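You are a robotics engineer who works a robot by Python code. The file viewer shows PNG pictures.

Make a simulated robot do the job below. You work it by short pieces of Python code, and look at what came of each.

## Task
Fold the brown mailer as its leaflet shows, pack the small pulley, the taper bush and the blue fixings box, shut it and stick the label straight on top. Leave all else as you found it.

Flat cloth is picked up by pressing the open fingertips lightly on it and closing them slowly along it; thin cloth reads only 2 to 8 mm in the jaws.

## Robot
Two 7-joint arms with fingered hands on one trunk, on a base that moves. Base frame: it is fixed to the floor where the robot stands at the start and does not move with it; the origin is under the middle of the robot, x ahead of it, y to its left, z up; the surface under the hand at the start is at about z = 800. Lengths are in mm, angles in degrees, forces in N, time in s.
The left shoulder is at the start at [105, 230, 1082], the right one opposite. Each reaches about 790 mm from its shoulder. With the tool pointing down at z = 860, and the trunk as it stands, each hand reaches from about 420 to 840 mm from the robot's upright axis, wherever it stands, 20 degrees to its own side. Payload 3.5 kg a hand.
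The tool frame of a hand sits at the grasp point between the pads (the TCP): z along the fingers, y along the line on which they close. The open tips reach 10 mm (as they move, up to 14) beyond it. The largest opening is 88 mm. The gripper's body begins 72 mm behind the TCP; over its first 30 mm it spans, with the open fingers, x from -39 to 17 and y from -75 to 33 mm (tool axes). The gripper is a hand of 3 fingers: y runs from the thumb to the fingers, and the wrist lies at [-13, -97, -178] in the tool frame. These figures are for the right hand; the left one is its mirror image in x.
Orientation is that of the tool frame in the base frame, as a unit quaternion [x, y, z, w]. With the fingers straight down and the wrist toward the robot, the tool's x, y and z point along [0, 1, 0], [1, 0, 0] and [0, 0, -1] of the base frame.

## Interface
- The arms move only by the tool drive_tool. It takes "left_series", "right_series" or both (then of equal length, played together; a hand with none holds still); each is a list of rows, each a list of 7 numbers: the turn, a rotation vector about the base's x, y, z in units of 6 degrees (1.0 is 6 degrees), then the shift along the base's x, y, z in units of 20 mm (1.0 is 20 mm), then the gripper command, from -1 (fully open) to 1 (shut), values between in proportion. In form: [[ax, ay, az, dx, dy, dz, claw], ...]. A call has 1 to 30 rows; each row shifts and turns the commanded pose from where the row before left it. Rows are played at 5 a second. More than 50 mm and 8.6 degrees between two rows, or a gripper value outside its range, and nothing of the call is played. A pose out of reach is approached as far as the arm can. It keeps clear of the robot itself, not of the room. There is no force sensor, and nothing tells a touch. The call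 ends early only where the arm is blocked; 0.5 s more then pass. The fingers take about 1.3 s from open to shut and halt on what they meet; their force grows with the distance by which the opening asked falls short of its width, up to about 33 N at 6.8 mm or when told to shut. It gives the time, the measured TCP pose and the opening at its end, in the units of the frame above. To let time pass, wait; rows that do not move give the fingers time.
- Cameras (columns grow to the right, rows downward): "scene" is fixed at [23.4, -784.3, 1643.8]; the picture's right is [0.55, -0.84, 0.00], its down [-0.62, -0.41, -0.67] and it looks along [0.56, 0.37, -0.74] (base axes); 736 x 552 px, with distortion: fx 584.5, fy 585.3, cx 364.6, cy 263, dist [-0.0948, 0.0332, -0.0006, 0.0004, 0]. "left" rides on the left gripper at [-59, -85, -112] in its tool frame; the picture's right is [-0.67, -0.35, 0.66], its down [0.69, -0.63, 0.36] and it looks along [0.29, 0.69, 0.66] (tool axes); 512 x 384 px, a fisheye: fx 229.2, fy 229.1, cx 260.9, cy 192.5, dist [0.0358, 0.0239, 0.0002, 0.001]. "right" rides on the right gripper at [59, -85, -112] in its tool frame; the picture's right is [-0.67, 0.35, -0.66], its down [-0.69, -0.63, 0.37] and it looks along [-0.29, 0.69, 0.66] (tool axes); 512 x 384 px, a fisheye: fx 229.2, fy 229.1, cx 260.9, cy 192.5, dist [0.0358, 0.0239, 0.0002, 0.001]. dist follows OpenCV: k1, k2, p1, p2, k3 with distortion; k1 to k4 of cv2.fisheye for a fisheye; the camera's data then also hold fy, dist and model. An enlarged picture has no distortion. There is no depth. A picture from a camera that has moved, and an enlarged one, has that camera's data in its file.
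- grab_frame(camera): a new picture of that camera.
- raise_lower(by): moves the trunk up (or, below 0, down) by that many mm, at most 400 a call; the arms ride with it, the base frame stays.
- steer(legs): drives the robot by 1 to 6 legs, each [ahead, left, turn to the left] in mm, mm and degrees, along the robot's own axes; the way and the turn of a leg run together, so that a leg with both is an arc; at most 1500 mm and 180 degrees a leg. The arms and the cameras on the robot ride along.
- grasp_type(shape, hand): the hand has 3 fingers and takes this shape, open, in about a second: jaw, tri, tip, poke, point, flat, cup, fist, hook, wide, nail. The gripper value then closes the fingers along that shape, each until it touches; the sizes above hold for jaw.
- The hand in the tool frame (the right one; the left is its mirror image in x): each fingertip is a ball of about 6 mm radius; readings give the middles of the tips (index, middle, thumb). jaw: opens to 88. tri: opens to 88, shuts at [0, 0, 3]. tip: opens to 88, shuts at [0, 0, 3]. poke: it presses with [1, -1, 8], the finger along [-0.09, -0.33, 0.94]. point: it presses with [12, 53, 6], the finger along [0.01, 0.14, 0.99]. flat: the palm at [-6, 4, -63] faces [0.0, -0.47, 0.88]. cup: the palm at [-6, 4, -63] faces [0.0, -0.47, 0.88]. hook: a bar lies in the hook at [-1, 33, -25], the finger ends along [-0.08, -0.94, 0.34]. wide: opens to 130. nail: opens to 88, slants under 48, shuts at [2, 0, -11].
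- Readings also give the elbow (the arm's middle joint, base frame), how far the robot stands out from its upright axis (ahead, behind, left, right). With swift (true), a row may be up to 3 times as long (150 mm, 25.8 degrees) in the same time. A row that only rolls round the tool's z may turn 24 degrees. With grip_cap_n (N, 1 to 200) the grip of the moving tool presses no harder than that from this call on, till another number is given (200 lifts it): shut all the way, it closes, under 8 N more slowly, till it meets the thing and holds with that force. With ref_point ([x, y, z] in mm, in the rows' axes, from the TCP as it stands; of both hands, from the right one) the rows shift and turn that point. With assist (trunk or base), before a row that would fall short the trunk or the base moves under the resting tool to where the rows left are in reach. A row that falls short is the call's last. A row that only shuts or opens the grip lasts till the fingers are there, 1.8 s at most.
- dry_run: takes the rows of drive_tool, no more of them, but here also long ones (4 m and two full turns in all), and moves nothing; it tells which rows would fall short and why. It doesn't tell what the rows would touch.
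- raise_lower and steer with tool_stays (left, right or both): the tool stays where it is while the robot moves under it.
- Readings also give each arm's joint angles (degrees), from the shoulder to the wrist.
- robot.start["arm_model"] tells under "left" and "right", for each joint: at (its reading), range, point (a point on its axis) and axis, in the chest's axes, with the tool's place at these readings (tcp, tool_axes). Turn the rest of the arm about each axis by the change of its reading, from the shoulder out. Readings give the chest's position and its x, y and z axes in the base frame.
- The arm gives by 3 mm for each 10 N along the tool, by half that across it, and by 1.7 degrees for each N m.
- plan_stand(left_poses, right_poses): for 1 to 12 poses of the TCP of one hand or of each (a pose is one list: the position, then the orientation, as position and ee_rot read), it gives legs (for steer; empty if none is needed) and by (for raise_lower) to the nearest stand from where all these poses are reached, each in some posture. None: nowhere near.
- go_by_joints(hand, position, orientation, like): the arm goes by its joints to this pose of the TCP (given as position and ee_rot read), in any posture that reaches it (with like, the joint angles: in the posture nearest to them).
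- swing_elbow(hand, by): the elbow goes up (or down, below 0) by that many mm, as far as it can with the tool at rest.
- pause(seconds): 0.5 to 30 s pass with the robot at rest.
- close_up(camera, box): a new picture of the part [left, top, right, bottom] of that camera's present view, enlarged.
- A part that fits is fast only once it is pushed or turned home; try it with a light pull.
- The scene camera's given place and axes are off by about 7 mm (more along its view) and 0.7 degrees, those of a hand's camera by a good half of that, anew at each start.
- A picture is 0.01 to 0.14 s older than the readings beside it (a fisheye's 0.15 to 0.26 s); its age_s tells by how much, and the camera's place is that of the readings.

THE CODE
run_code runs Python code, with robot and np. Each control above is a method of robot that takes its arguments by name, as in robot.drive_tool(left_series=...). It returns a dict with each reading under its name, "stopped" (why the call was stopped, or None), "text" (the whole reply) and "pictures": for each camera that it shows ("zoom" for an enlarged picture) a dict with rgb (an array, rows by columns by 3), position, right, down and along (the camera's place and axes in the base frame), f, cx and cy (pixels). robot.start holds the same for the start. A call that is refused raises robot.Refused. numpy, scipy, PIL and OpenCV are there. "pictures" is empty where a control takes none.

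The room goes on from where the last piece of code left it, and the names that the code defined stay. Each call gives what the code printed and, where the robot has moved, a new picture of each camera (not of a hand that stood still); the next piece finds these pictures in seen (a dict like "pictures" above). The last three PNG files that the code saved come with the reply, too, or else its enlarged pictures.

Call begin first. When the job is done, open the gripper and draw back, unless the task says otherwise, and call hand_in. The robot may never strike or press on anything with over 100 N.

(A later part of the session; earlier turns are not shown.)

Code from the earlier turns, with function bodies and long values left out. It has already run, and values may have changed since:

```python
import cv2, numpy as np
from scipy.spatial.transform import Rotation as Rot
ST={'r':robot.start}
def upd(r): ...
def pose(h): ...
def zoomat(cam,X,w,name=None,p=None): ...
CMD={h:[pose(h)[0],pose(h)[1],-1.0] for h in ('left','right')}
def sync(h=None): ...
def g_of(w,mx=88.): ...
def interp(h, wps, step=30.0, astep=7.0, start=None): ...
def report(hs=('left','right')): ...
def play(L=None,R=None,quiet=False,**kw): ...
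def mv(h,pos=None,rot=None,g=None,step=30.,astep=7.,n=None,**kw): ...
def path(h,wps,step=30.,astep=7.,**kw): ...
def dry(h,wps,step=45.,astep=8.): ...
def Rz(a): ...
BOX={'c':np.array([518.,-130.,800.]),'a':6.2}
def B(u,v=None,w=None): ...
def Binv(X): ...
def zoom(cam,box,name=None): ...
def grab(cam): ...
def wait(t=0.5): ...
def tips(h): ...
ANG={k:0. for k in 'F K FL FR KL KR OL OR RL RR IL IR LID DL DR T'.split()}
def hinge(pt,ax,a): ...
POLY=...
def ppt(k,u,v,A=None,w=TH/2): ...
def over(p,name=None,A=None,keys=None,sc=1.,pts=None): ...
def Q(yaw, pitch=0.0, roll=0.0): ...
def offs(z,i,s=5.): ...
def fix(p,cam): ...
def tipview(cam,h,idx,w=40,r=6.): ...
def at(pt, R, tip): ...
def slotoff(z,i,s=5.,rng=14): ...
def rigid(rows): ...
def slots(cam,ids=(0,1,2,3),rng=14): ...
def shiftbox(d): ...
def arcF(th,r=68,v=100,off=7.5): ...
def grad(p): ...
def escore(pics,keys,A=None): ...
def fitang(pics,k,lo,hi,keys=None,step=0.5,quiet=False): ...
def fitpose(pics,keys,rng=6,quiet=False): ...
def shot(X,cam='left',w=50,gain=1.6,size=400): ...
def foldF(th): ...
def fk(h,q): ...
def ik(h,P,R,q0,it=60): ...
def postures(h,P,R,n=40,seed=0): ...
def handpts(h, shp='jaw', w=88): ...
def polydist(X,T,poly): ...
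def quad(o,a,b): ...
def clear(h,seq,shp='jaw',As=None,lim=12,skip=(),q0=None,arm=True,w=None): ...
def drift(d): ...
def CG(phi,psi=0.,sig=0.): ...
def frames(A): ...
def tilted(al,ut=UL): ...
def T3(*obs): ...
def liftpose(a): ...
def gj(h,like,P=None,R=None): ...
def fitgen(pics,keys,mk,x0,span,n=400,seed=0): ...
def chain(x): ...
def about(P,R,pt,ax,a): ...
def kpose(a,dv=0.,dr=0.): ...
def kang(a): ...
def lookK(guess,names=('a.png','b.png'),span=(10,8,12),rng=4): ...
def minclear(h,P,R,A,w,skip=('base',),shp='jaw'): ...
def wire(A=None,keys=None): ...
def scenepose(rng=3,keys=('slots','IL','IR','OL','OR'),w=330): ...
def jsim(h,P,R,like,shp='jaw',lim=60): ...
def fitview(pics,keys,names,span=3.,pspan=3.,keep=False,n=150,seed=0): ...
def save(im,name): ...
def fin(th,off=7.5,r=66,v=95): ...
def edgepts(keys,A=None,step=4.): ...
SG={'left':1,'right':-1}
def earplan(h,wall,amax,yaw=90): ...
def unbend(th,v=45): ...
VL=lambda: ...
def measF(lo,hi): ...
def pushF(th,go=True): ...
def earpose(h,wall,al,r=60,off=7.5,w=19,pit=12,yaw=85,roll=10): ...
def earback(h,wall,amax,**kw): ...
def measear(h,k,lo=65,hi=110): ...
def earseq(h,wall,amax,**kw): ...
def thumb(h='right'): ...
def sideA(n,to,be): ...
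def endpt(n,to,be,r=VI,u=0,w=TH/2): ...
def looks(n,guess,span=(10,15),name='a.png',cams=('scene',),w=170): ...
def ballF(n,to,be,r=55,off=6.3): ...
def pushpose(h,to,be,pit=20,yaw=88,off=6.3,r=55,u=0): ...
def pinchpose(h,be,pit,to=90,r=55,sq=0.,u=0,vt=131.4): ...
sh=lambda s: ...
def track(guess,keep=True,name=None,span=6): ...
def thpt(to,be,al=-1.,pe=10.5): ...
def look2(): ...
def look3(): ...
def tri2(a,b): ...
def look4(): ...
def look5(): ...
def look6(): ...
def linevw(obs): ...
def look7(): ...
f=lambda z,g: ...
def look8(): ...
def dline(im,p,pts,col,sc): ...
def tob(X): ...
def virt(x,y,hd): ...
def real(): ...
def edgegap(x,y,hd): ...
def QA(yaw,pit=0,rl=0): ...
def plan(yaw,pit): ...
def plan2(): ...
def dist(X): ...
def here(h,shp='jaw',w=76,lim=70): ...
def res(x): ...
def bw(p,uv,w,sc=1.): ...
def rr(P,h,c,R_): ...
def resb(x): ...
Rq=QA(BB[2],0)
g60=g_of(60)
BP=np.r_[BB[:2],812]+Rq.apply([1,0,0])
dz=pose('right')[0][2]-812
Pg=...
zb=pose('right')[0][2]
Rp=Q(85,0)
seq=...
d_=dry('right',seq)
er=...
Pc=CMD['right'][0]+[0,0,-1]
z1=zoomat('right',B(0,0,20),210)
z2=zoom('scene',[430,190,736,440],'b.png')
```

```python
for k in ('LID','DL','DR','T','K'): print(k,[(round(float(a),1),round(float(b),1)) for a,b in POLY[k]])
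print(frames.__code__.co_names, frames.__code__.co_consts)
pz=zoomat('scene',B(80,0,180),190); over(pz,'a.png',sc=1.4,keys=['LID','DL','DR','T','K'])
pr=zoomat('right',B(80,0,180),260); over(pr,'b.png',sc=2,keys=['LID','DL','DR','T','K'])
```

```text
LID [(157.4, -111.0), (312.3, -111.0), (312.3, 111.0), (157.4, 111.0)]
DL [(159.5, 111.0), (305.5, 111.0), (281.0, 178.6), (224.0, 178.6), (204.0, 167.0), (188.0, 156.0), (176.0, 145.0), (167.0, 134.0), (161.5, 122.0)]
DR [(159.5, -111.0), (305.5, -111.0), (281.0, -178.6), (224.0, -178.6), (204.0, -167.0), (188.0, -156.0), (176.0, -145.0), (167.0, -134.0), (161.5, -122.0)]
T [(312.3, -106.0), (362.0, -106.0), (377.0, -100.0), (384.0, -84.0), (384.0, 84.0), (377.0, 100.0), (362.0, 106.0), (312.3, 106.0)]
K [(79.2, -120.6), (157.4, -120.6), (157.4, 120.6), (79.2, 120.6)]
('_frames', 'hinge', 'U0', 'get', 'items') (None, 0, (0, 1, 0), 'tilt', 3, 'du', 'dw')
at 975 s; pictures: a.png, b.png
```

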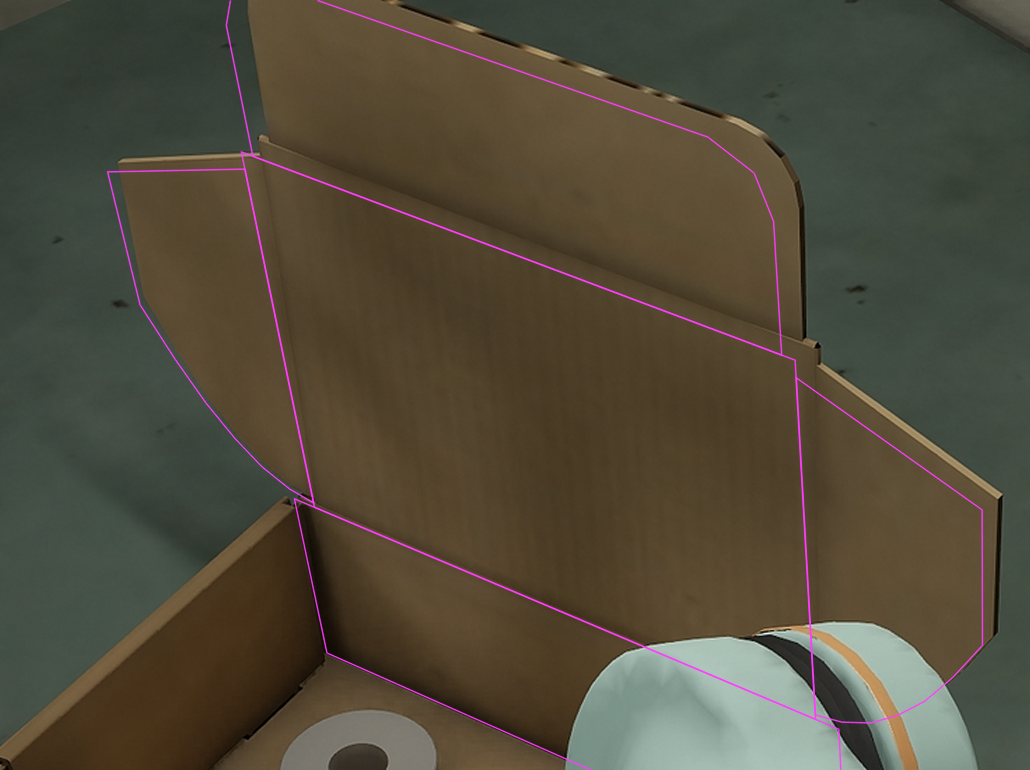

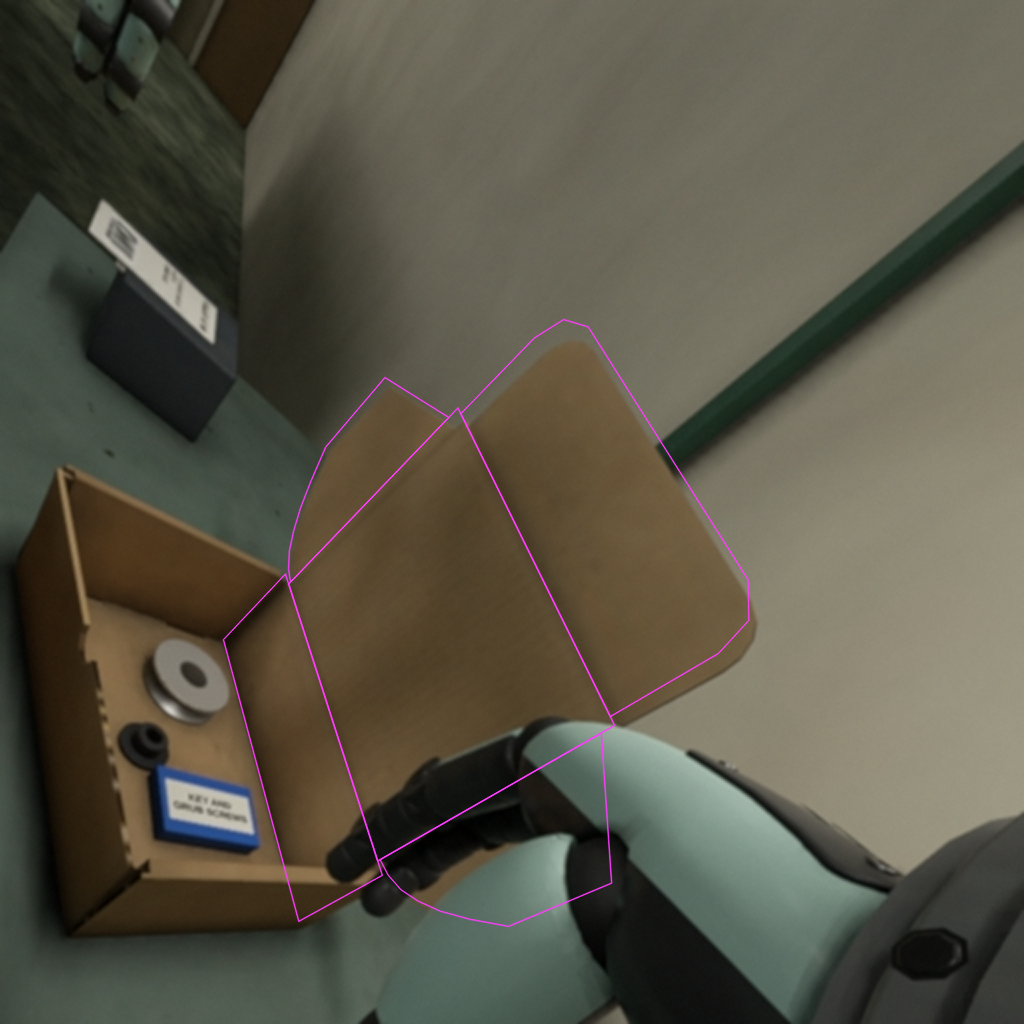

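```python
ANG['LID']=-4
pz=zoomat('scene',B(40,0,150),260)
A,ims=fitview([pz],['LID','DL','DR','T','F','OL','RL'],['LID','T','DL','DR'],span=3,pspan=1.5); save(ims[0],'a.png'); As_=A
A,ims=fitview([pr],['LID','DL','T','F','OL','RL','OR'],['LID','T','DL'],span=3,pspan=3); save(ims[0],'b.png')
for k in ('LID','T','DL','DR'): ANG[k]=round(float(As_[k]),1)
print(ANG)
def Side(h,phi=0,dip=0,rho=0):
    s=SG[h]; z_=np.array([0,-s,0.]); y_=np.array([1.,0,0]); R0=Rot.from_matrix(np.c_[np.cross(y_,z_),y_,z_])
    return Rz(BOX['a'])*Rot.from_euler('y',-rho,degrees=True)*Rz(s*phi)*Rot.from_euler('x',s*dip,degrees=True)*R0
for h in ('left','right'): print(h,np.round((Rz(-BOX['a'])*Side(h,30,20,0)).as_matrix().T,2).tolist(), np.round((Rz(-BOX['a'])*Side(h,0,0,90)).as_matrix().T,2).tolist())
print(np.round(ppt('T',312.3+45,88),1),np.round(ppt('T',312.3+45,88,{**ANG,'T':90}),1),np.round(ppt('DL',157.4+105,111+48),1),np.round(ppt('DL',157.4+105,111+48,{**ANG,'DL':90}),1),np.round(ppt('DR',157.4+105,-111-48,{**ANG,'DR':90}),1))
```

```text
view fit: shift [-0.9  0.1  0.5] turn 0.09 {'LID': -3.0, 'T': -2.4, 'DL': -0.1, 'DR': -3.0} score 395
view fit: shift [-1.4 -4.  -1.2] turn 0.27 {'LID': -1.8, 'T': -9.6, 'DL': -2.2} score 543
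{'F': 86.5, 'K': 89, 'FL': 97, 'FR': 87, 'KL': 91, 'KR': 88, 'OL': np.float64(89.7890151595202), 'OR': 90, 'RL': 78, 'RR': 80, 'IL': 102, 'IR': 100, 'LID': -3.0, 'DL': -0.1, 'DR': -3.0, 'T': -2.4, 'tilt': 0.0, 'du': 0.0, 'dw': 0.0}
left [[-0.17, 0.3, -0.94], [0.87, 0.5, -0.0], [0.47, -0.81, -0.34]] [[1.0, -0.0, -0.0], [0.0, 0.0, 1.0], [-0.0, -1.0, 0.0]]
right [[0.17, 0.3, 0.94], [0.87, -0.5, 0.0], [0.47, 0.81, -0.34]] [[-1.0, 0.0, 0.0], [0.0, 0.0, 1.0], [0.0, 1.0, 0.0]]
[ 96.4  88.  278.7] [ 46.5  88.  237.1] [ 88.  159.  184.2] [ 40.  111.  187.5] [  40.  -111.   187.5]
at 975 s; pictures: a.png, b.png
```

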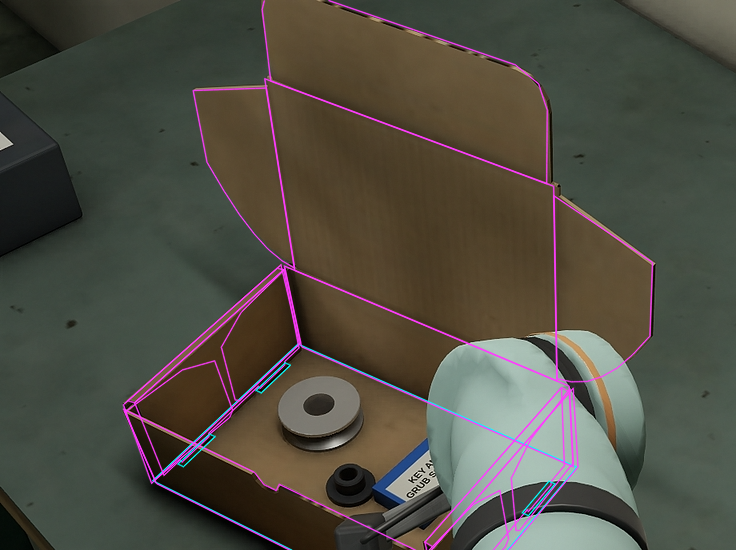

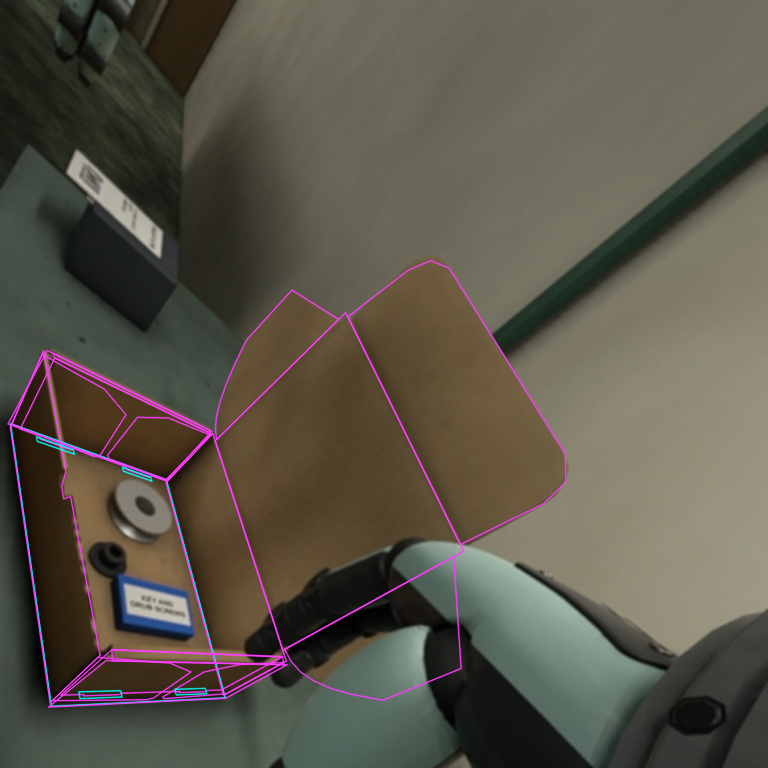

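```python
TJC=np.array([0,0,3.])
def tuckpose(h,T_,dip,g,r=45,v=88,out=0,lag=0):
    s=SG[h]; A={**ANG,'T':T_}; R_=Side(h,0,dip,T_+ANG['LID']+ANG['K']-90-lag)
    return (at(ppt('T',312.3+r,s*v,A),R_,TJC)-R_.apply([0,0,out]),R_,g)
def flappose(h,th,phi,dip,g,r=48,sl=105,out=0,lid=None):
    s=SG[h]; k='DL' if s>0 else 'DR'; A={**ANG,k:th}
    if lid is not None: A['LID']=lid
    R_=Side(h,phi,dip,ANG['LID']+ANG['K']-90)
    return (at(ppt(k,157.4+sl,s*(111+r),A),R_,TJC)-R_.apply([0,0,out]),R_,g)
RNG=np.array(robot.start['arm_model']['right']['range']); RNGs={h:np.array(robot.start['arm_model'][h]['range']) for h in SG}
def follow(h,seq,q0):
    q=np.array(q0,float); mm=999; me=0; Qs=[]
    for p,r_,g in seq:
        q,e=ik(h,p,r_,q); me=max(me,e); mm=min(mm,np.minimum(q-RNGs[h][:,0],RNGs[h][:,1]-q).min()); Qs.append(q.copy())
    return me,mm,np.array(Qs)
for h in ('left','right'):
  for dip in (10,30):
    seq=[tuckpose(h,-2,dip,0,out=50)]+[tuckpose(h,t,dip,0) for t in (-2,15,30,45,60,75,90,103,85,70)]+[tuckpose(h,70,dip,0,out=90)]
    seq+=[tuckpose(h,40,dip,0,out=150),flappose(h,0,0,15,0,out=70)]+[flappose(h,t,0.72*t,15,0) for t in (0,15,30,45,60,75,90)]
    ps_=postures(h,seq[0][0],seq[0][1],n=30); res_=[]; seen_=[]
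    for m,q,el in ps_:
        key=(int(np.sign(q[5])),int(el[2]//120),int(np.sign(q[4])))
        if key in seen_: continue
        seen_.append(key); me,mm,Qs=follow(h,seq,q); res_.append((round(me,1),round(mm),np.round(Qs[0]).astype(int).tolist(),np.round(Qs[8]).astype(int).tolist(),np.round(Qs[-1]).astype(int).tolist(),np.round(el).tolist()))
    print(h,dip); [print('  ',x) for x in sorted(res_,key=lambda x:(x[0]>1,-x[1]))[:4]]
```

```text
left 10
   (np.float64(0.5), 2, [64, 36, -6, 94, 94, -71, 91], [55, 4, 13, 77, 147, -85, -59], [56, 13, -33, 122, 17, -129, 170], [330.0, 201.0, 926.0])
   (np.float64(0.4), 1, [71, 56, -29, 95, 103, -45, 87], [71, 47, -58, 78, 12, 70, 24], [56, 13, -33, 122, 17, -129, 171], [314.0, 266.0, 997.0])
   (np.float64(0.5), 1, [127, 71, -115, 96, 48, 18, 143], [59, 34, -29, 77, -20, 64, 48], [56, 13, -33, 122, 17, -129, 171], [291.0, 258.0, 1199.0])
   (np.float64(78.4), 1, [70, 53, -25, 95, -104, 48, -117], [72, 48, -59, 78, -128, -71, -118], [157, 19, -142, 122, -152, 81, 36], [316.0, 259.0, 985.0])
left 30
   (np.float64(0.2), 14, [80, 11, 20, 89, 86, -125, 96], [46, -9, 18, 94, 126, -71, -67], [46, -7, -22, 121, -9, -108, 140], [377.0, 71.0, 954.0])
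   (np.float64(0.3), 7, [78, 39, -11, 88, 98, -91, 95], [59, 46, -46, 94, 30, 47, 4], [54, 10, -31, 122, 13, -126, 165], [360.0, 194.0, 990.0])
   (np.float64(0.3), 1, [135, 67, -115, 90, 163, -24, 43], [87, 57, -90, 95, 56, 77, -23], [56, 13, -33, 122, 17, -129, 171], [290.0, 236.0, 1230.0])
   (np.float64(78.4), 1, [110, 69, -77, 90, -74, 39, -125], [49, 33, -27, 94, -163, -39, -128], [157, 19, -142, 122, -152, 81, 36], [308.0, 263.0, 1156.0])
right 10
   (np.float64(0.4), 6, [58, 48, 3, 90, 112, -75, 81], [54, 10, 27, 76, 153, -100, -45], [46, 29, -21, 133, 27, -122, 166], [332.0, -576.0, 936.0])
   (np.float64(0.5), 1, [58, 58, -9, 90, 119, -61, 75], [52, 13, 22, 76, 156, -96, -48], [48, 33, -23, 133, 30, -123, 171], [318.0, -609.0, 970.0])
   (np.float64(0.5), 1, [126, 83, -121, 91, 23, 34, 156], [64, 58, -51, 77, 5, 82, 29], [48, 33, -24, 133, 30, -124, 171], [289.0, -619.0, 1190.0])
   (np.float64(428.9), 1, [59, 62, -13, 90, -88, 57, -138], [61, 10, 31, 62, -90, 101, -171], [155, 38, -146, 133, -163, 85, 34], [314.0, -619.0, 984.0])
right 30
   (np.float64(0.4), 1, [72, 56, -10, 85, 114, -87, 83], [42, 9, 20, 94, 142, -70, -64], [48, 33, -24, 133, 30, -124, 171], [353.0, -584.0, 1009.0])
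   (np.float64(0.4), 1, [82, 74, -39, 86, 128, -62, 71], [45, 53, -29, 94, 11, 53, 24], [48, 33, -24, 133, 30, -124, 171], [322.0, -623.0, 1083.0])
   (np.float64(0.4), 1, [147, 74, -140, 86, 3, 38, 171], [39, 21, 7, 94, -54, 58, 69], [48, 33, -24, 133, 30, -124, 171], [286.0, -577.0, 1252.0])
   (np.float64(82.9), 1, [74, 64, -20, 86, -104, 76, -144], [51, 61, -41, 95, -124, -59, -136], [155, 38, -146, 133, -163, 85, 34], [340.0, -605.0, 1037.0])
at 975 s; pictures: none, as the robot has not moved
```

```python
def fball(w): return np.array([0,6.2+w/2,3.])
def flappush(h,th,phi,dip,w,r=48,sl=105,lid=None,gap=0.,rho=None):
    s=SG[h]; k='DL' if s>0 else 'DR'; A={**ANG,k:th}
    if lid is not None: A['LID']=lid
    R_=Side(h,phi,dip,ANG['LID']+ANG['K']-90 if rho is None else rho)
    tip=fball(w) if w>0 else np.array([0,0,3.])
    return (at(ppt(k,157.4+sl,s*(111+r),A,-6-gap),R_,tip),R_,g_of(w) if w>0 else 1.)
def allseq(h,dT,dF):
    seq=[tuckpose(h,-2,dT,0,out=50)]+[tuckpose(h,t,dT,0) for t in (-2,15,30,45,60,75,90,103,85,70)]+[tuckpose(h,70,dT,0,out=90)]
    seq+=[tuckpose(h,40,dT,0,out=130),flappose(h,0,0,dF,0,out=70)]+[flappose(h,t,0.66*t,dF,0) for t in (0,15,30,45,60)]
    seq+=[flappush(h,t,40,dF,w) for t,w in ((70,14),(85,28),(100,40),(113,46),(80,46))]
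    seq+=[flappush(h,80,15,dF,0,gap=25)]+[flappush(h,102,15,dF,0,lid=l,r=42,sl=110) for l in (-3,15,30,45,55)]
    return seq
R_real=ST['r']; x0,y0,h0=R_real['robot x, y, heading']
for dx,dy in ((0,0),(-30,-40)):
  virt(x0+dx,y0+dy,h0)
  for h in ('left','right'):
    for dT,dF in ((20,15),(20,35),(35,35)):
      seq=allseq(h,dT,dF)
      ps_=[p for p in postures(h,seq[0][0],seq[0][1],n=14) if p[1][5]<0 and p[1][4]>0]; best=None
      for m,q,el in ps_[:1]+sorted(ps_,key=lambda p:p[2][2])[:2]:
        me,mm,Qs=follow(h,seq,q)
        if best is None or (me<1,mm)>(best[0]<1,best[1]): best=(me,mm,Qs,el)
      me,mm,Qs,el=best; print((dx,dy),h,dT,dF,round(me,1),round(mm),[np.round(Qs[i]).astype(int).tolist() for i in (0,8,14,22,-1)])
real()
```

```text
(0, 0) left 20 15 0.4 11 [[75, 8, 23, 92, 85, -118, 94], [54, -11, 28, 86, 129, -89, -55], [52, 20, 9, 97, 89, -85, 77], [42, -5, -15, 129, 17, -98, 121], [24, 7, -5, 132, 53, -78, 92]]
(0, 0) left 20 35 0.5 11 [[75, 8, 23, 92, 85, -118, 94], [54, -11, 28, 86, 129, -89, -55], [60, 28, 0, 97, 88, -97, 83], [61, 13, -22, 124, 53, -137, 152], [39, 26, -16, 133, 59, -98, 116]]
(0, 0) left 35 35 0.4 11 [[82, 12, 18, 87, 87, -130, 97], [42, -6, 11, 97, 126, -59, -75], [60, 32, -3, 97, 89, -92, 84], [63, 18, -25, 124, 57, -136, 158], [40, 31, -19, 133, 59, -95, 119]]
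(0, 0) right 20 15 0.4 7 [[69, 28, 23, 88, 103, -115, 92], [56, -4, 44, 86, 138, -105, -39], [48, 31, 19, 91, 105, -91, 71], [37, 11, 0, 137, 38, -100, 121], [18, 19, 13, 131, 76, -77, 84]]
(0, 0) right 20 35 0.4 10 [[69, 28, 23, 88, 103, -115, 92], [56, -4, 44, 86, 138, -105, -39], [54, 40, 9, 92, 102, -99, 75], [53, 37, -13, 133, 68, -126, 151], [27, 37, 4, 134, 75, -91, 102]]
(0, 0) right 35 35 0.5 10 [[75, 35, 13, 84, 105, -121, 93], [46, -6, 35, 98, 129, -82, -55], [53, 45, 4, 92, 104, -92, 73], [55, 44, -17, 133, 69, -121, 155], [27, 45, 0, 134, 74, -83, 104]]
(-30, -40) left 20 15 0.4 15 [[77, 15, 25, 81, 87, -113, 86], [60, -7, 36, 77, 132, -97, -53], [56, 23, 13, 86, 94, -86, 70], [44, 0, -7, 126, 24, -95, 117], [27, 12, 2, 126, 62, -77, 87]]
(-30, -40) left 20 35 0.5 15 [[77, 15, 25, 81, 87, -113, 86], [60, -7, 36, 77, 132, -97, -53], [62, 30, 3, 86, 91, -96, 75], [60, 19, -17, 121, 53, -127, 143], [38, 28, -8, 127, 65, -94, 106]]
(-30, -40) left 35 35 0.3 17 [[84, 19, 18, 76, 87, -122, 88], [49, -6, 23, 89, 127, -71, -70], [62, 35, -2, 86, 93, -90, 74], [62, 25, -21, 121, 57, -125, 149], [40, 35, -13, 127, 64, -88, 110]]
(-30, -40) right 20 15 0.4 15 [[75, 20, 26, 82, 92, -115, 87], [60, -5, 41, 78, 134, -101, -48], [54, 25, 17, 86, 98, -89, 69], [42, 3, -2, 129, 29, -96, 116], [25, 13, 8, 126, 68, -78, 85]]
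(-30, -40) right 20 35 0.3 16 [[75, 20, 26, 82, 92, -115, 87], [60, -5, 41, 78, 134, -101, -48], [60, 33, 7, 86, 95, -98, 73], [57, 24, -13, 124, 57, -127, 143], [35, 31, -2, 128, 69, -94, 103]]
(-30, -40) right 35 35 0.3 16 [[82, 25, 18, 77, 93, -123, 88], [49, -6, 30, 90, 127, -76, -64], [60, 38, 2, 86, 97, -92, 73], [59, 31, -18, 124, 61, -123, 149], [35, 38, -7, 128, 68, -87, 107]]
at 975 s; pictures: none, as the robot has not moved
```

```python
r=upd(robot.steer(legs=[[-27,-38,0]])); print(r['stopped'],r['robot x, y, heading']); sync(); CMD['right'][2]=g_of(54); CMD['left'][2]=g_of(40); report()
g50=g_of(50); dT=28
pre={h:tuckpose(h,-2,dT,g50,out=110) for h in SG}
for h in SG:
    P0,R0,_=CMD[h]; sl=Slerp([0,1],Rot.concatenate([R0,pre[h][1]])) if 'Slerp' in globals() else None
    if sl is None:
        from scipy.spatial.transform import Slerp
        sl=Slerp([0,1],Rot.concatenate([R0,pre[h][1]]))
    seq=[(P0+(pre[h][0]-P0)*t,sl(t),g50) for t in np.linspace(0.125,1,8)]
    clear(h,seq,lim=50,skip=('table',),w=50); print(dry(h,[pre[h]])[:200])
```

```text
None [-29.1, -209.3, 2.7]
left pos [ 399.8  -12.4 1008.6] err [0. 0. 0.] rot err [0. 0. 0.] w 40.5 j [  77   75  -35  108  162 -102  -18] elb [ 241  274 1070]
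right pos [ 404.4 -449.4  997.6] err [0. 0. 0.] rot err [0. 0. 0.] w 52.9 j [ 45 123 -21 132 139 -43   0] elb [  99 -704 1208]
left 8 rows; ik err 0.4 q [104  72 -69  75 145 -53  58] | 
every row is in reach
left fingertips at the last pose, as now bent (base frame): [[655.0, -17.0, 1131.0], [654.0, -11.0, 1118.0], [602.0, -17.0, 1132.0]]
right 8 rows; ik err 0.3 q [ 86  67 -35  73 130 -71  69] | 
every row is in reach
right fingertips at the last pose, as now bent (base frame): [[676.0, -381.0, 1131.0], [675.0, -387.0, 1119.0], [609.0, -386.0, 1134.0]]
at 977 s; pictures: scene, right, left
```

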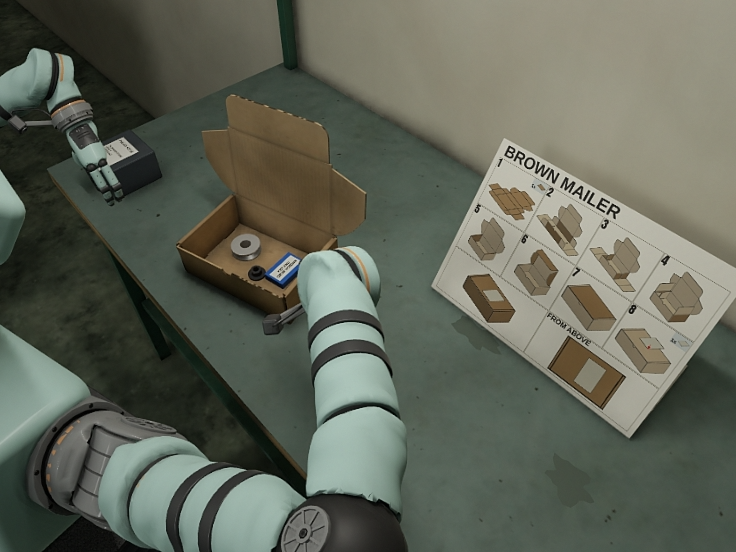

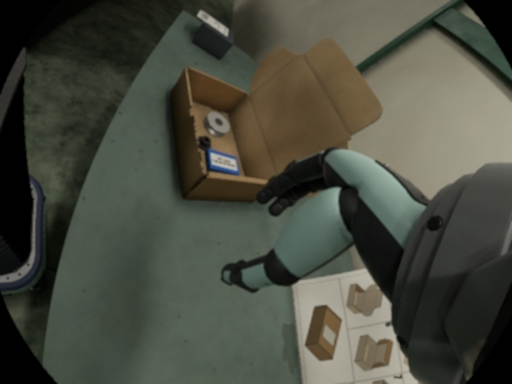

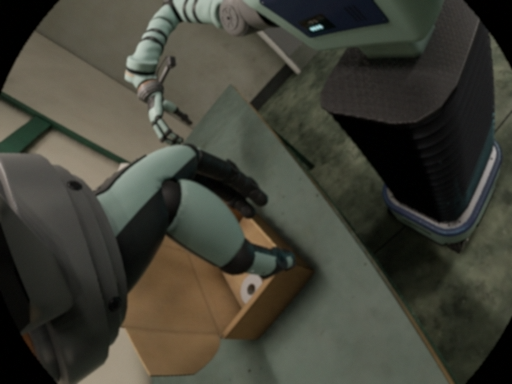

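```python
from scipy.spatial.transform import Slerp
def both(WL,WR,step=25.,astep=6.,**kw):
    cur={h:tuple(CMD[h]) for h in SG}; out={'left':[],'right':[]}
    for a,b in zip(WL,WR):
        tg={'left':a,'right':b}
        n=max(1,*[int(np.ceil(max(np.linalg.norm(tg[h][0]-cur[h][0])/step,np.degrees((tg[h][1]*cur[h][1].inv()).magnitude())/astep)-1e-6)) for h in SG])
        for h in SG:
            sl=Slerp([0,1],Rot.concatenate([cur[h][1],tg[h][1]]))
            out[h]+=[(cur[h][0]+(tg[h][0]-cur[h][0])*t,sl(t),cur[h][2]+(tg[h][2]-cur[h][2])*t) for t in np.arange(1,n+1)/n]
            cur[h]=tg[h]
    return play(L=out['left'],R=out['right'],**kw)
print(type(interp('left',[pre['left']])),len(interp('left',[pre['left']])),[type(x) for x in interp('left',[pre['left']])[0]])
mid={h:(CMD[h][0]*.5+pre[h][0]*.5+[-20,SG[h]*25,20],Slerp([0,1],Rot.concatenate([CMD[h][1],pre[h][1]]))(.5),g50) for h in SG}
both([mid['left'],pre['left']],[mid['right'],pre['right']],step=30,astep=7)
pl=grab('left'); pr=grab('right'); over(pl,'a.png',sc=2); over(pr,'b.png',sc=2)
```

```text
<class 'list'> 17 [<class 'numpy.ndarray'>, <class 'scipy.spatial.transform._rotation.Rotation'>, <class 'float'>]
left pos [ 629.2  -15.1 1130.5] err [-0.3 -2.2 -1.4] rot err [-0.2 -0.1  0. ] w 49.1 j [ 91  67 -44  76 130 -64  70] elb [ 282  236 1097]
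right pos [ 641.9 -386.8 1131.3] err [-1.4  1.4 -0.6] rot err [-0.4 -0.1 -0.3] w 49.6 j [ 86  68 -35  75 130 -70  70] elb [ 317 -643 1084]
at 982 s; pictures: scene, right, left, a.png, b.png
```

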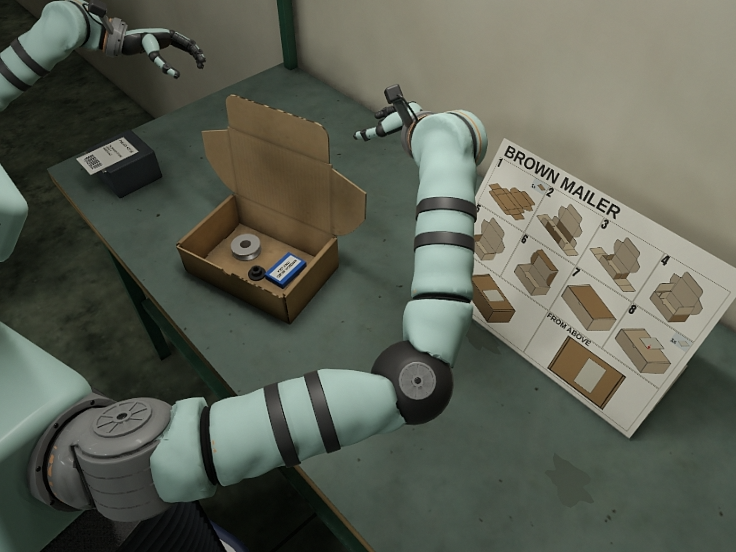

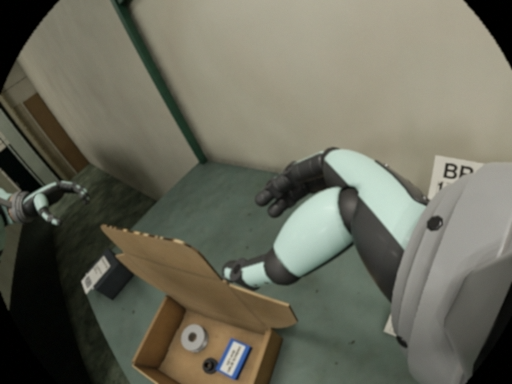

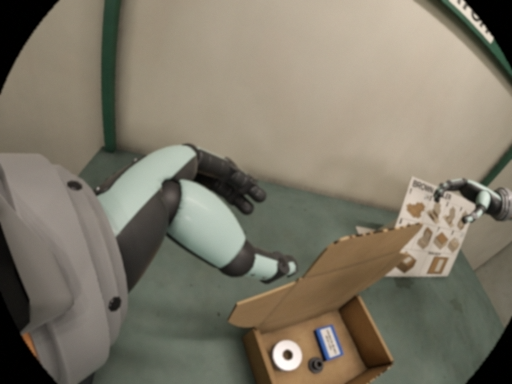

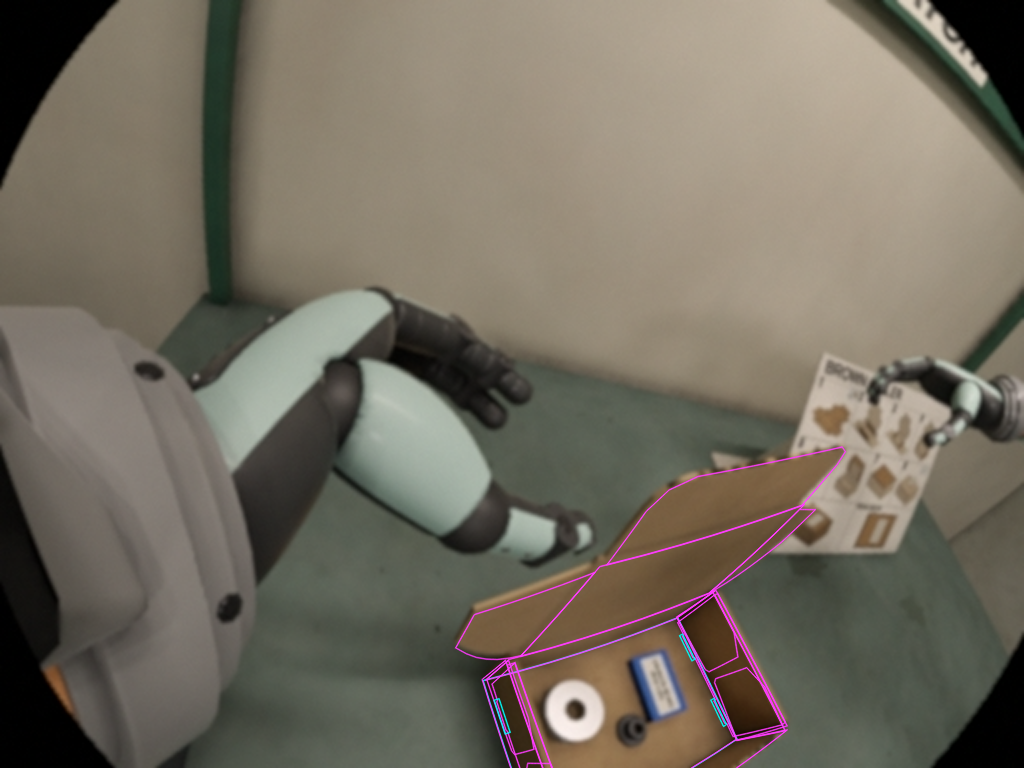

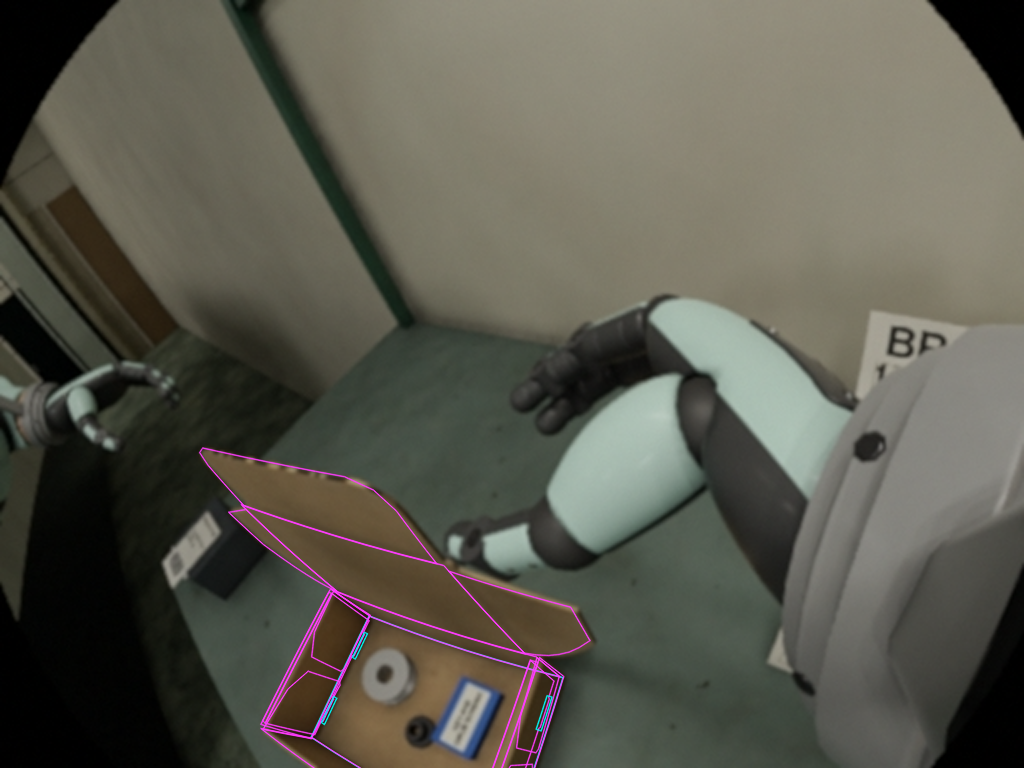

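```python
TT=(-2,10,22,35,48,60,72,84,94,101)
for h in SG:
    seq=[tuckpose(h,t,dT,1.) for t in TT]
    print(h,dry(h,seq)[:300])
    clear(h,seq,lim=30,As=[{**ANG,'T':t} for t in TT],skip=('T',),w=3)
    me,mm,Qs=follow(h,seq,ST['r'][h+'_joint angles']); print(np.round(Qs[::2]).astype(int).tolist())
```

```text
left every row is in reach
left fingertips at the last pose, as now bent (base frame): [[570.0, -118.0, 1057.0], [582.0, -111.0, 1060.0], [582.0, -115.0, 997.0]]
left 10 rows; ik err 0.2 q [ 52  39 -28  87  -1  46  35] | middletip/LID 29.7@9
[[91, 60, -52, 85, 113, -50, 80], [82, 65, -49, 100, 82, -27, 80], [63, 57, -34, 106, 43, -13, 78], [53, 48, -29, 103, 21, 9, 60], [52, 41, -28, 92, 4, 36, 41]]
right every row is in reach
right fingertips at the last pose, as now bent (base frame): [[577.0, -287.0, 1059.0], [589.0, -293.0, 1060.0], [589.0, -290.0, 997.0]]
right 10 rows; ik err 0.4 q [ 54  51 -37  88  15  53  23] | middletip/LID 29.7@9
[[84, 62, -42, 86, 113, -57, 79], [72, 65, -36, 100, 89, -34, 71], [58, 61, -29, 107, 62, -12, 59], [53, 58, -32, 104, 43, 16, 41], [53, 53, -36, 93, 22, 44, 27]]
at 982 s; pictures: scene
```

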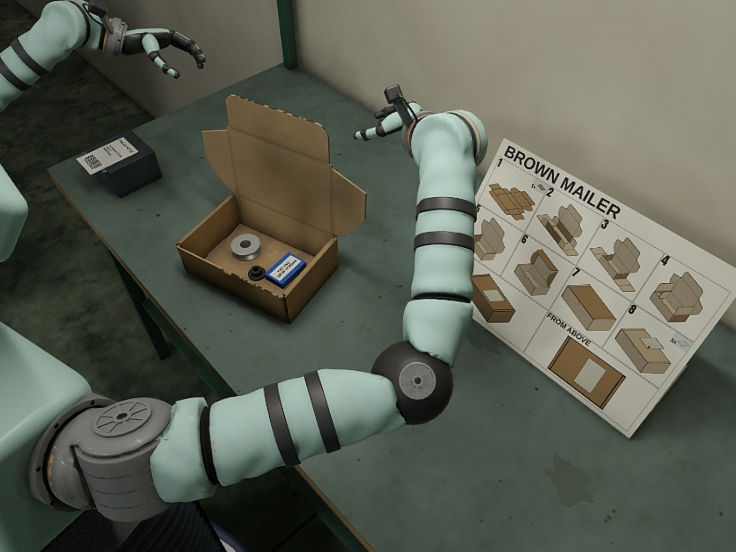

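```python
for h in SG:
    r=upd(robot.swing_elbow(hand=h,by=-130)); print(r['stopped']); report([h])
g40=g_of(40)
both([tuckpose('left',-2.4,dT,g40,out=45)],[tuckpose('right',-2.4,dT,g40,out=45)],step=20)
X=B(95,0,280)
zl=zoomat('left',B(95,90,285),200); zr=zoomat('right',B(95,-90,285),200)
save(np.hstack([over(zl,sc=1.4,keys=['T','LID','DL']),over(zr,sc=1.4,keys=['T','LID','DR'])]),'a.png')
for h in SG:
    seq=[tuckpose(h,t,dT,1.) for t in TT]; me,mm,Qs=follow(h,seq,ST['r'][h+'_joint angles']); print(np.round(Qs[::2]).astype(int).tolist())
```

```text
None
left pos [ 631.6  -16.5 1128.4] err [ 2.1 -3.6 -3.5] rot err [-0.2  0.4  0.3] w 49.0 j [  80   37    6   75  103 -106   87] elb [ 339  151 1001]
None
right pos [ 642.8 -387.8 1131.3] err [-0.5  0.4 -0.6] rot err [-0.  -0.1 -0.3] w 49.6 j [  79   36   16   75  104 -116   88] elb [ 373 -539  995]
left pos [ 627.5  -74.4 1098.5] err [-1.4 -4.  -3. ] rot err [-0.  -0.2  0.2] w 39.9 j [  77   31    3   83   96 -101   90] elb [339 125 971]
right pos [ 639.7 -329.2 1098.8] err [ 1.2  1.7 -2.7] rot err [-0.  -0.1 -0.3] w 40.6 j [  75   30   12   82   96 -110   90] elb [ 368 -509  962]
[[75, 27, 0, 84, 90, -97, 89], [64, 21, 5, 99, 77, -82, 68], [54, 14, 8, 106, 75, -61, 32], [47, 9, 9, 102, 97, -48, -17], [48, 1, 16, 92, 126, -63, -57]]
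[[74, 25, 10, 85, 91, -106, 89], [63, 18, 15, 100, 80, -91, 65], [54, 8, 19, 107, 80, -73, 29], [49, 2, 22, 103, 98, -65, -14], [50, -2, 28, 93, 123, -75, -49]]
at 986 s; pictures: scene, right, left, a.png
```

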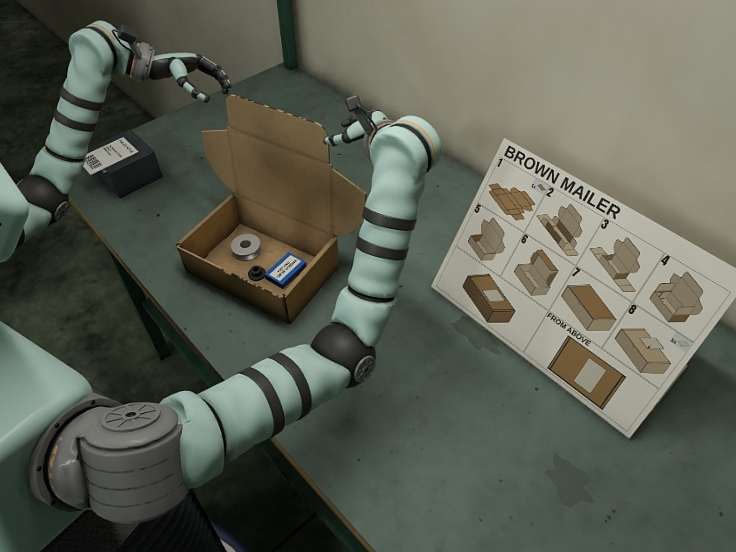

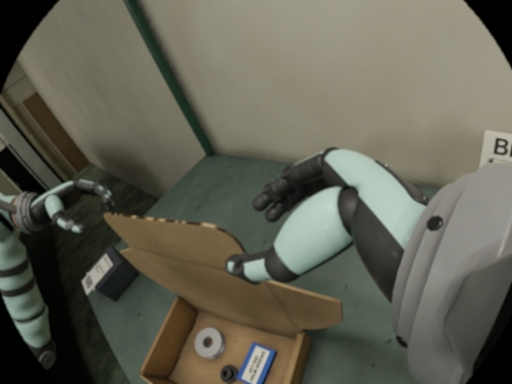

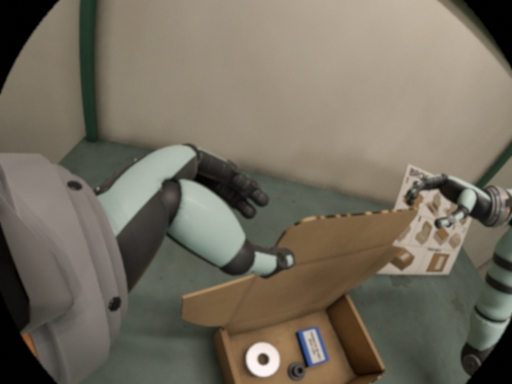

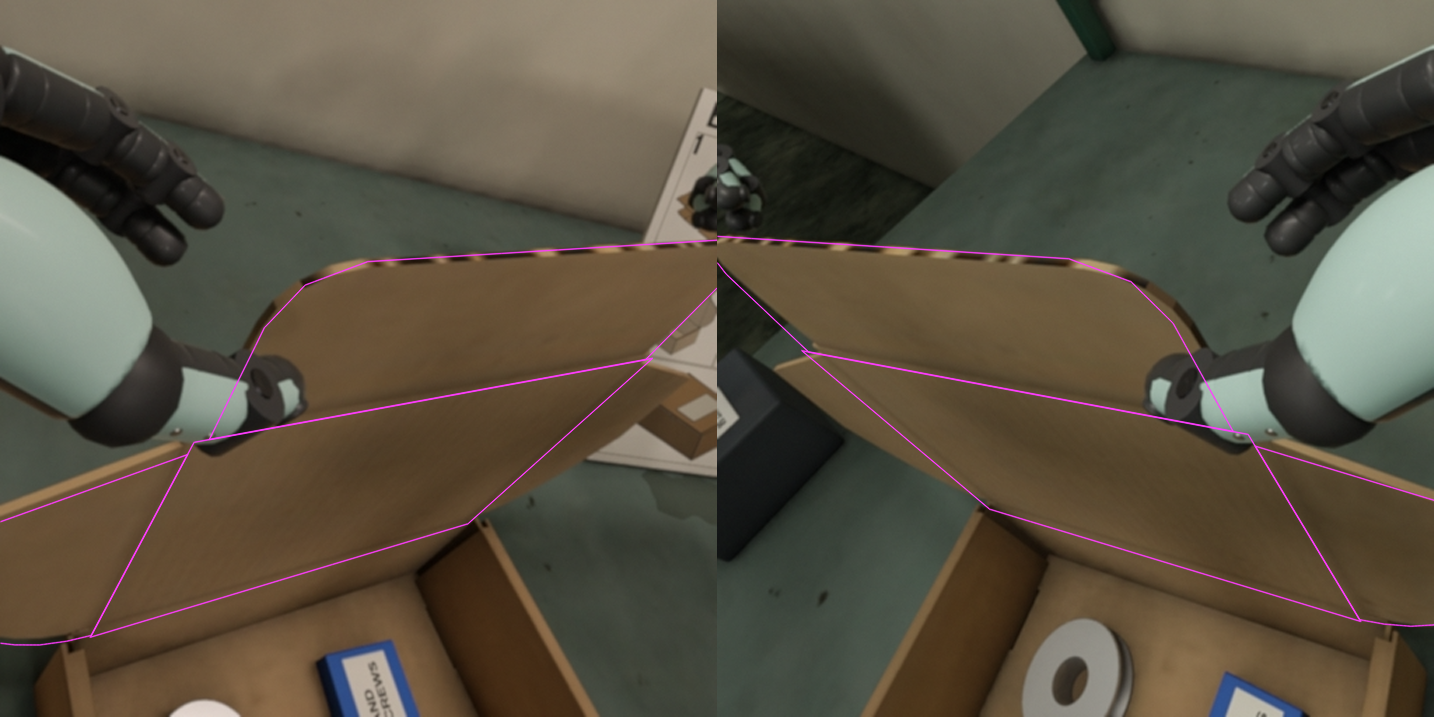

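```python
for h in SG:
    seq=[tuckpose(h,t,dT,1.) for t in TT]; me,mm,Qs=follow(h,seq,ST['r'][h+'_joint angles'])
    print(h,[np.round(fk(h,q)[2][3]).astype(int).tolist() for q in Qs[::2]]+[np.round(fk(h,Qs[-1])[2][3]).astype(int).tolist()])
    clear(h,seq,lim=60,As=[{**ANG,'T':t} for t in TT],skip=('T','LID','DL','DR'),w=3)
    r_=robot.dry_run(**{h+'_series':[[0,0,0,0,0,0,0]]}); print([k for k in r_], r_['text'][:300])
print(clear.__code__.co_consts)
```

```text
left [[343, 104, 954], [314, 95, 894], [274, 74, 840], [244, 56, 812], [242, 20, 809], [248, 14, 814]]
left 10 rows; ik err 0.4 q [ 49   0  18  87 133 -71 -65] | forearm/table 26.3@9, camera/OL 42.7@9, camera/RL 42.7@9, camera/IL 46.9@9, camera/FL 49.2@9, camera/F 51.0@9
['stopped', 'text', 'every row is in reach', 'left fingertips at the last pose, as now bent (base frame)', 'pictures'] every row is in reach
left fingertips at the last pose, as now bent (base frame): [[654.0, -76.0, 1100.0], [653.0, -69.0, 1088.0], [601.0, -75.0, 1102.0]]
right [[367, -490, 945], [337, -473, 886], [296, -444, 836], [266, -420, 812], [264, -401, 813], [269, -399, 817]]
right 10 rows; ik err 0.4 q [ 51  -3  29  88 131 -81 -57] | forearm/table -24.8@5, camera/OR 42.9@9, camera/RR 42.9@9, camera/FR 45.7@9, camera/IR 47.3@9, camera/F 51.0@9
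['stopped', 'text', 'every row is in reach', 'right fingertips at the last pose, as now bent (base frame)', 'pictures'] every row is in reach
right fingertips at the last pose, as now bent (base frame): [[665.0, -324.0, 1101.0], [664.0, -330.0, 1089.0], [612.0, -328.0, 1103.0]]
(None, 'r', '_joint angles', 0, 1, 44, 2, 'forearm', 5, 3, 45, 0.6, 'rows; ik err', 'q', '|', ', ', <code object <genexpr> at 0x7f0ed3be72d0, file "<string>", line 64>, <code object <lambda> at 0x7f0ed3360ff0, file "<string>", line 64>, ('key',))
at 986 s; pictures: scene
```

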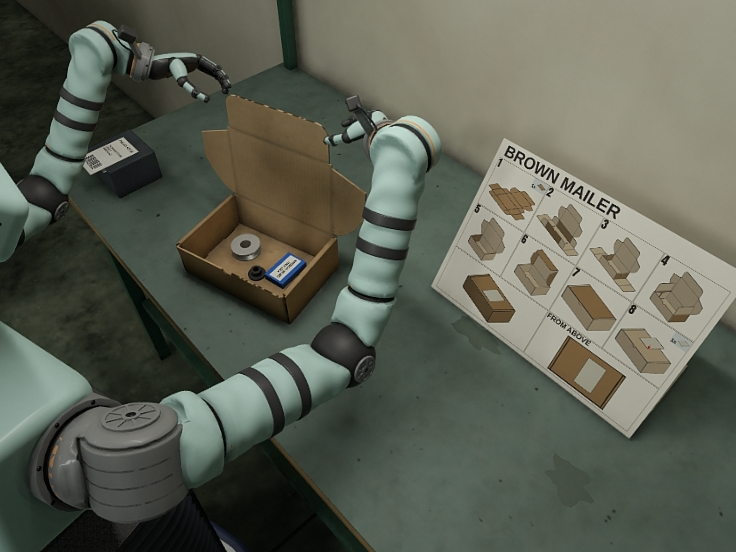

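```python
for h in SG:
    r=upd(robot.swing_elbow(hand=h,by=135)); print(r['stopped']); report([h])
for h in SG:
    seq=[tuckpose(h,t,dT,1.) for t in TT]; me,mm,Qs=follow(h,seq,ST['r'][h+'_joint angles'])
    print(h,[np.round(fk(h,q)[2][3]).astype(int).tolist() for q in Qs[::3]],np.round(Qs[:,5]))
OFF={h:CMD[h][0]-pose(h)[0] for h in SG}; print(OFF)
def tp(h,t,g,**k):
    p,r_,g=tuckpose(h,t,dT,g,**k); return (p+OFF[h],r_,g)
both([tp('left',-2.4,g_of(30))],[tp('right',-2.4,g_of(30))],step=15)
zl=zoomat('left',B(95,90,280),160); zr=zoomat('right',B(95,-90,280),160)
save(np.hstack([over(zl,sc=1.2,keys=['T']),over(zr,sc=1.2,keys=['T'])]),'a.png')
for h in SG: print(np.round(Binv(tips(h)),1))
```

```text
None
left pos [ 627.9  -74.4 1100. ] err [-1.  -4.  -1.5] rot err [-0.  -0.2  0.1] w 39.9 j [ 96  66 -57  84 124 -50  73] elb [ 295  228 1106]
None
right pos [ 639.2 -329.6 1099.3] err [ 0.7  1.3 -2.2] rot err [-0.2 -0.1  0.2] w 40.6 j [ 90  69 -50  83 126 -55  71] elb [ 317 -638 1094]
left [[307, 216, 1100], [277, 250, 1033], [254, 216, 903], [258, 171, 864]] [-45. -32. -21. -17. -12.  -4.   8.  22.  35.  45.]
right [[332, -626, 1086], [296, -664, 1034], [277, -642, 923], [286, -606, 891]] [-49. -36. -24. -14.  -9.   1.  13.  27.  40.  49.]
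{'left': array([0.99, 5.44, 0.07]), 'right': array([-0.72, -1.35,  2.17])}
left pos [ 628.1 -108.1 1078.3] err [-0.9 -3.4 -2.3] rot err [-0.  -0.   0.1] w 27.2 j [ 96  64 -60  86 117 -45  78] elb [ 301  219 1104]
right pos [ 634.7 -289.5 1081.8] err [ 0.8  3.2 -0.9] rot err [-0.2 -0.1  0.2] w 28.0 j [ 92  67 -54  87 119 -49  76] elb [ 326 -626 1093]
[[114.5  88.1 278.5]
 [115.4  94.1 266.6]
 [ 82.5  91.7 280.1]]
[[116.6 -83.1 281.6]
 [116.2 -90.2 269.6]
 [ 76.2 -86.5 282. ]]
at 990 s; pictures: scene, right, left, a.png
```

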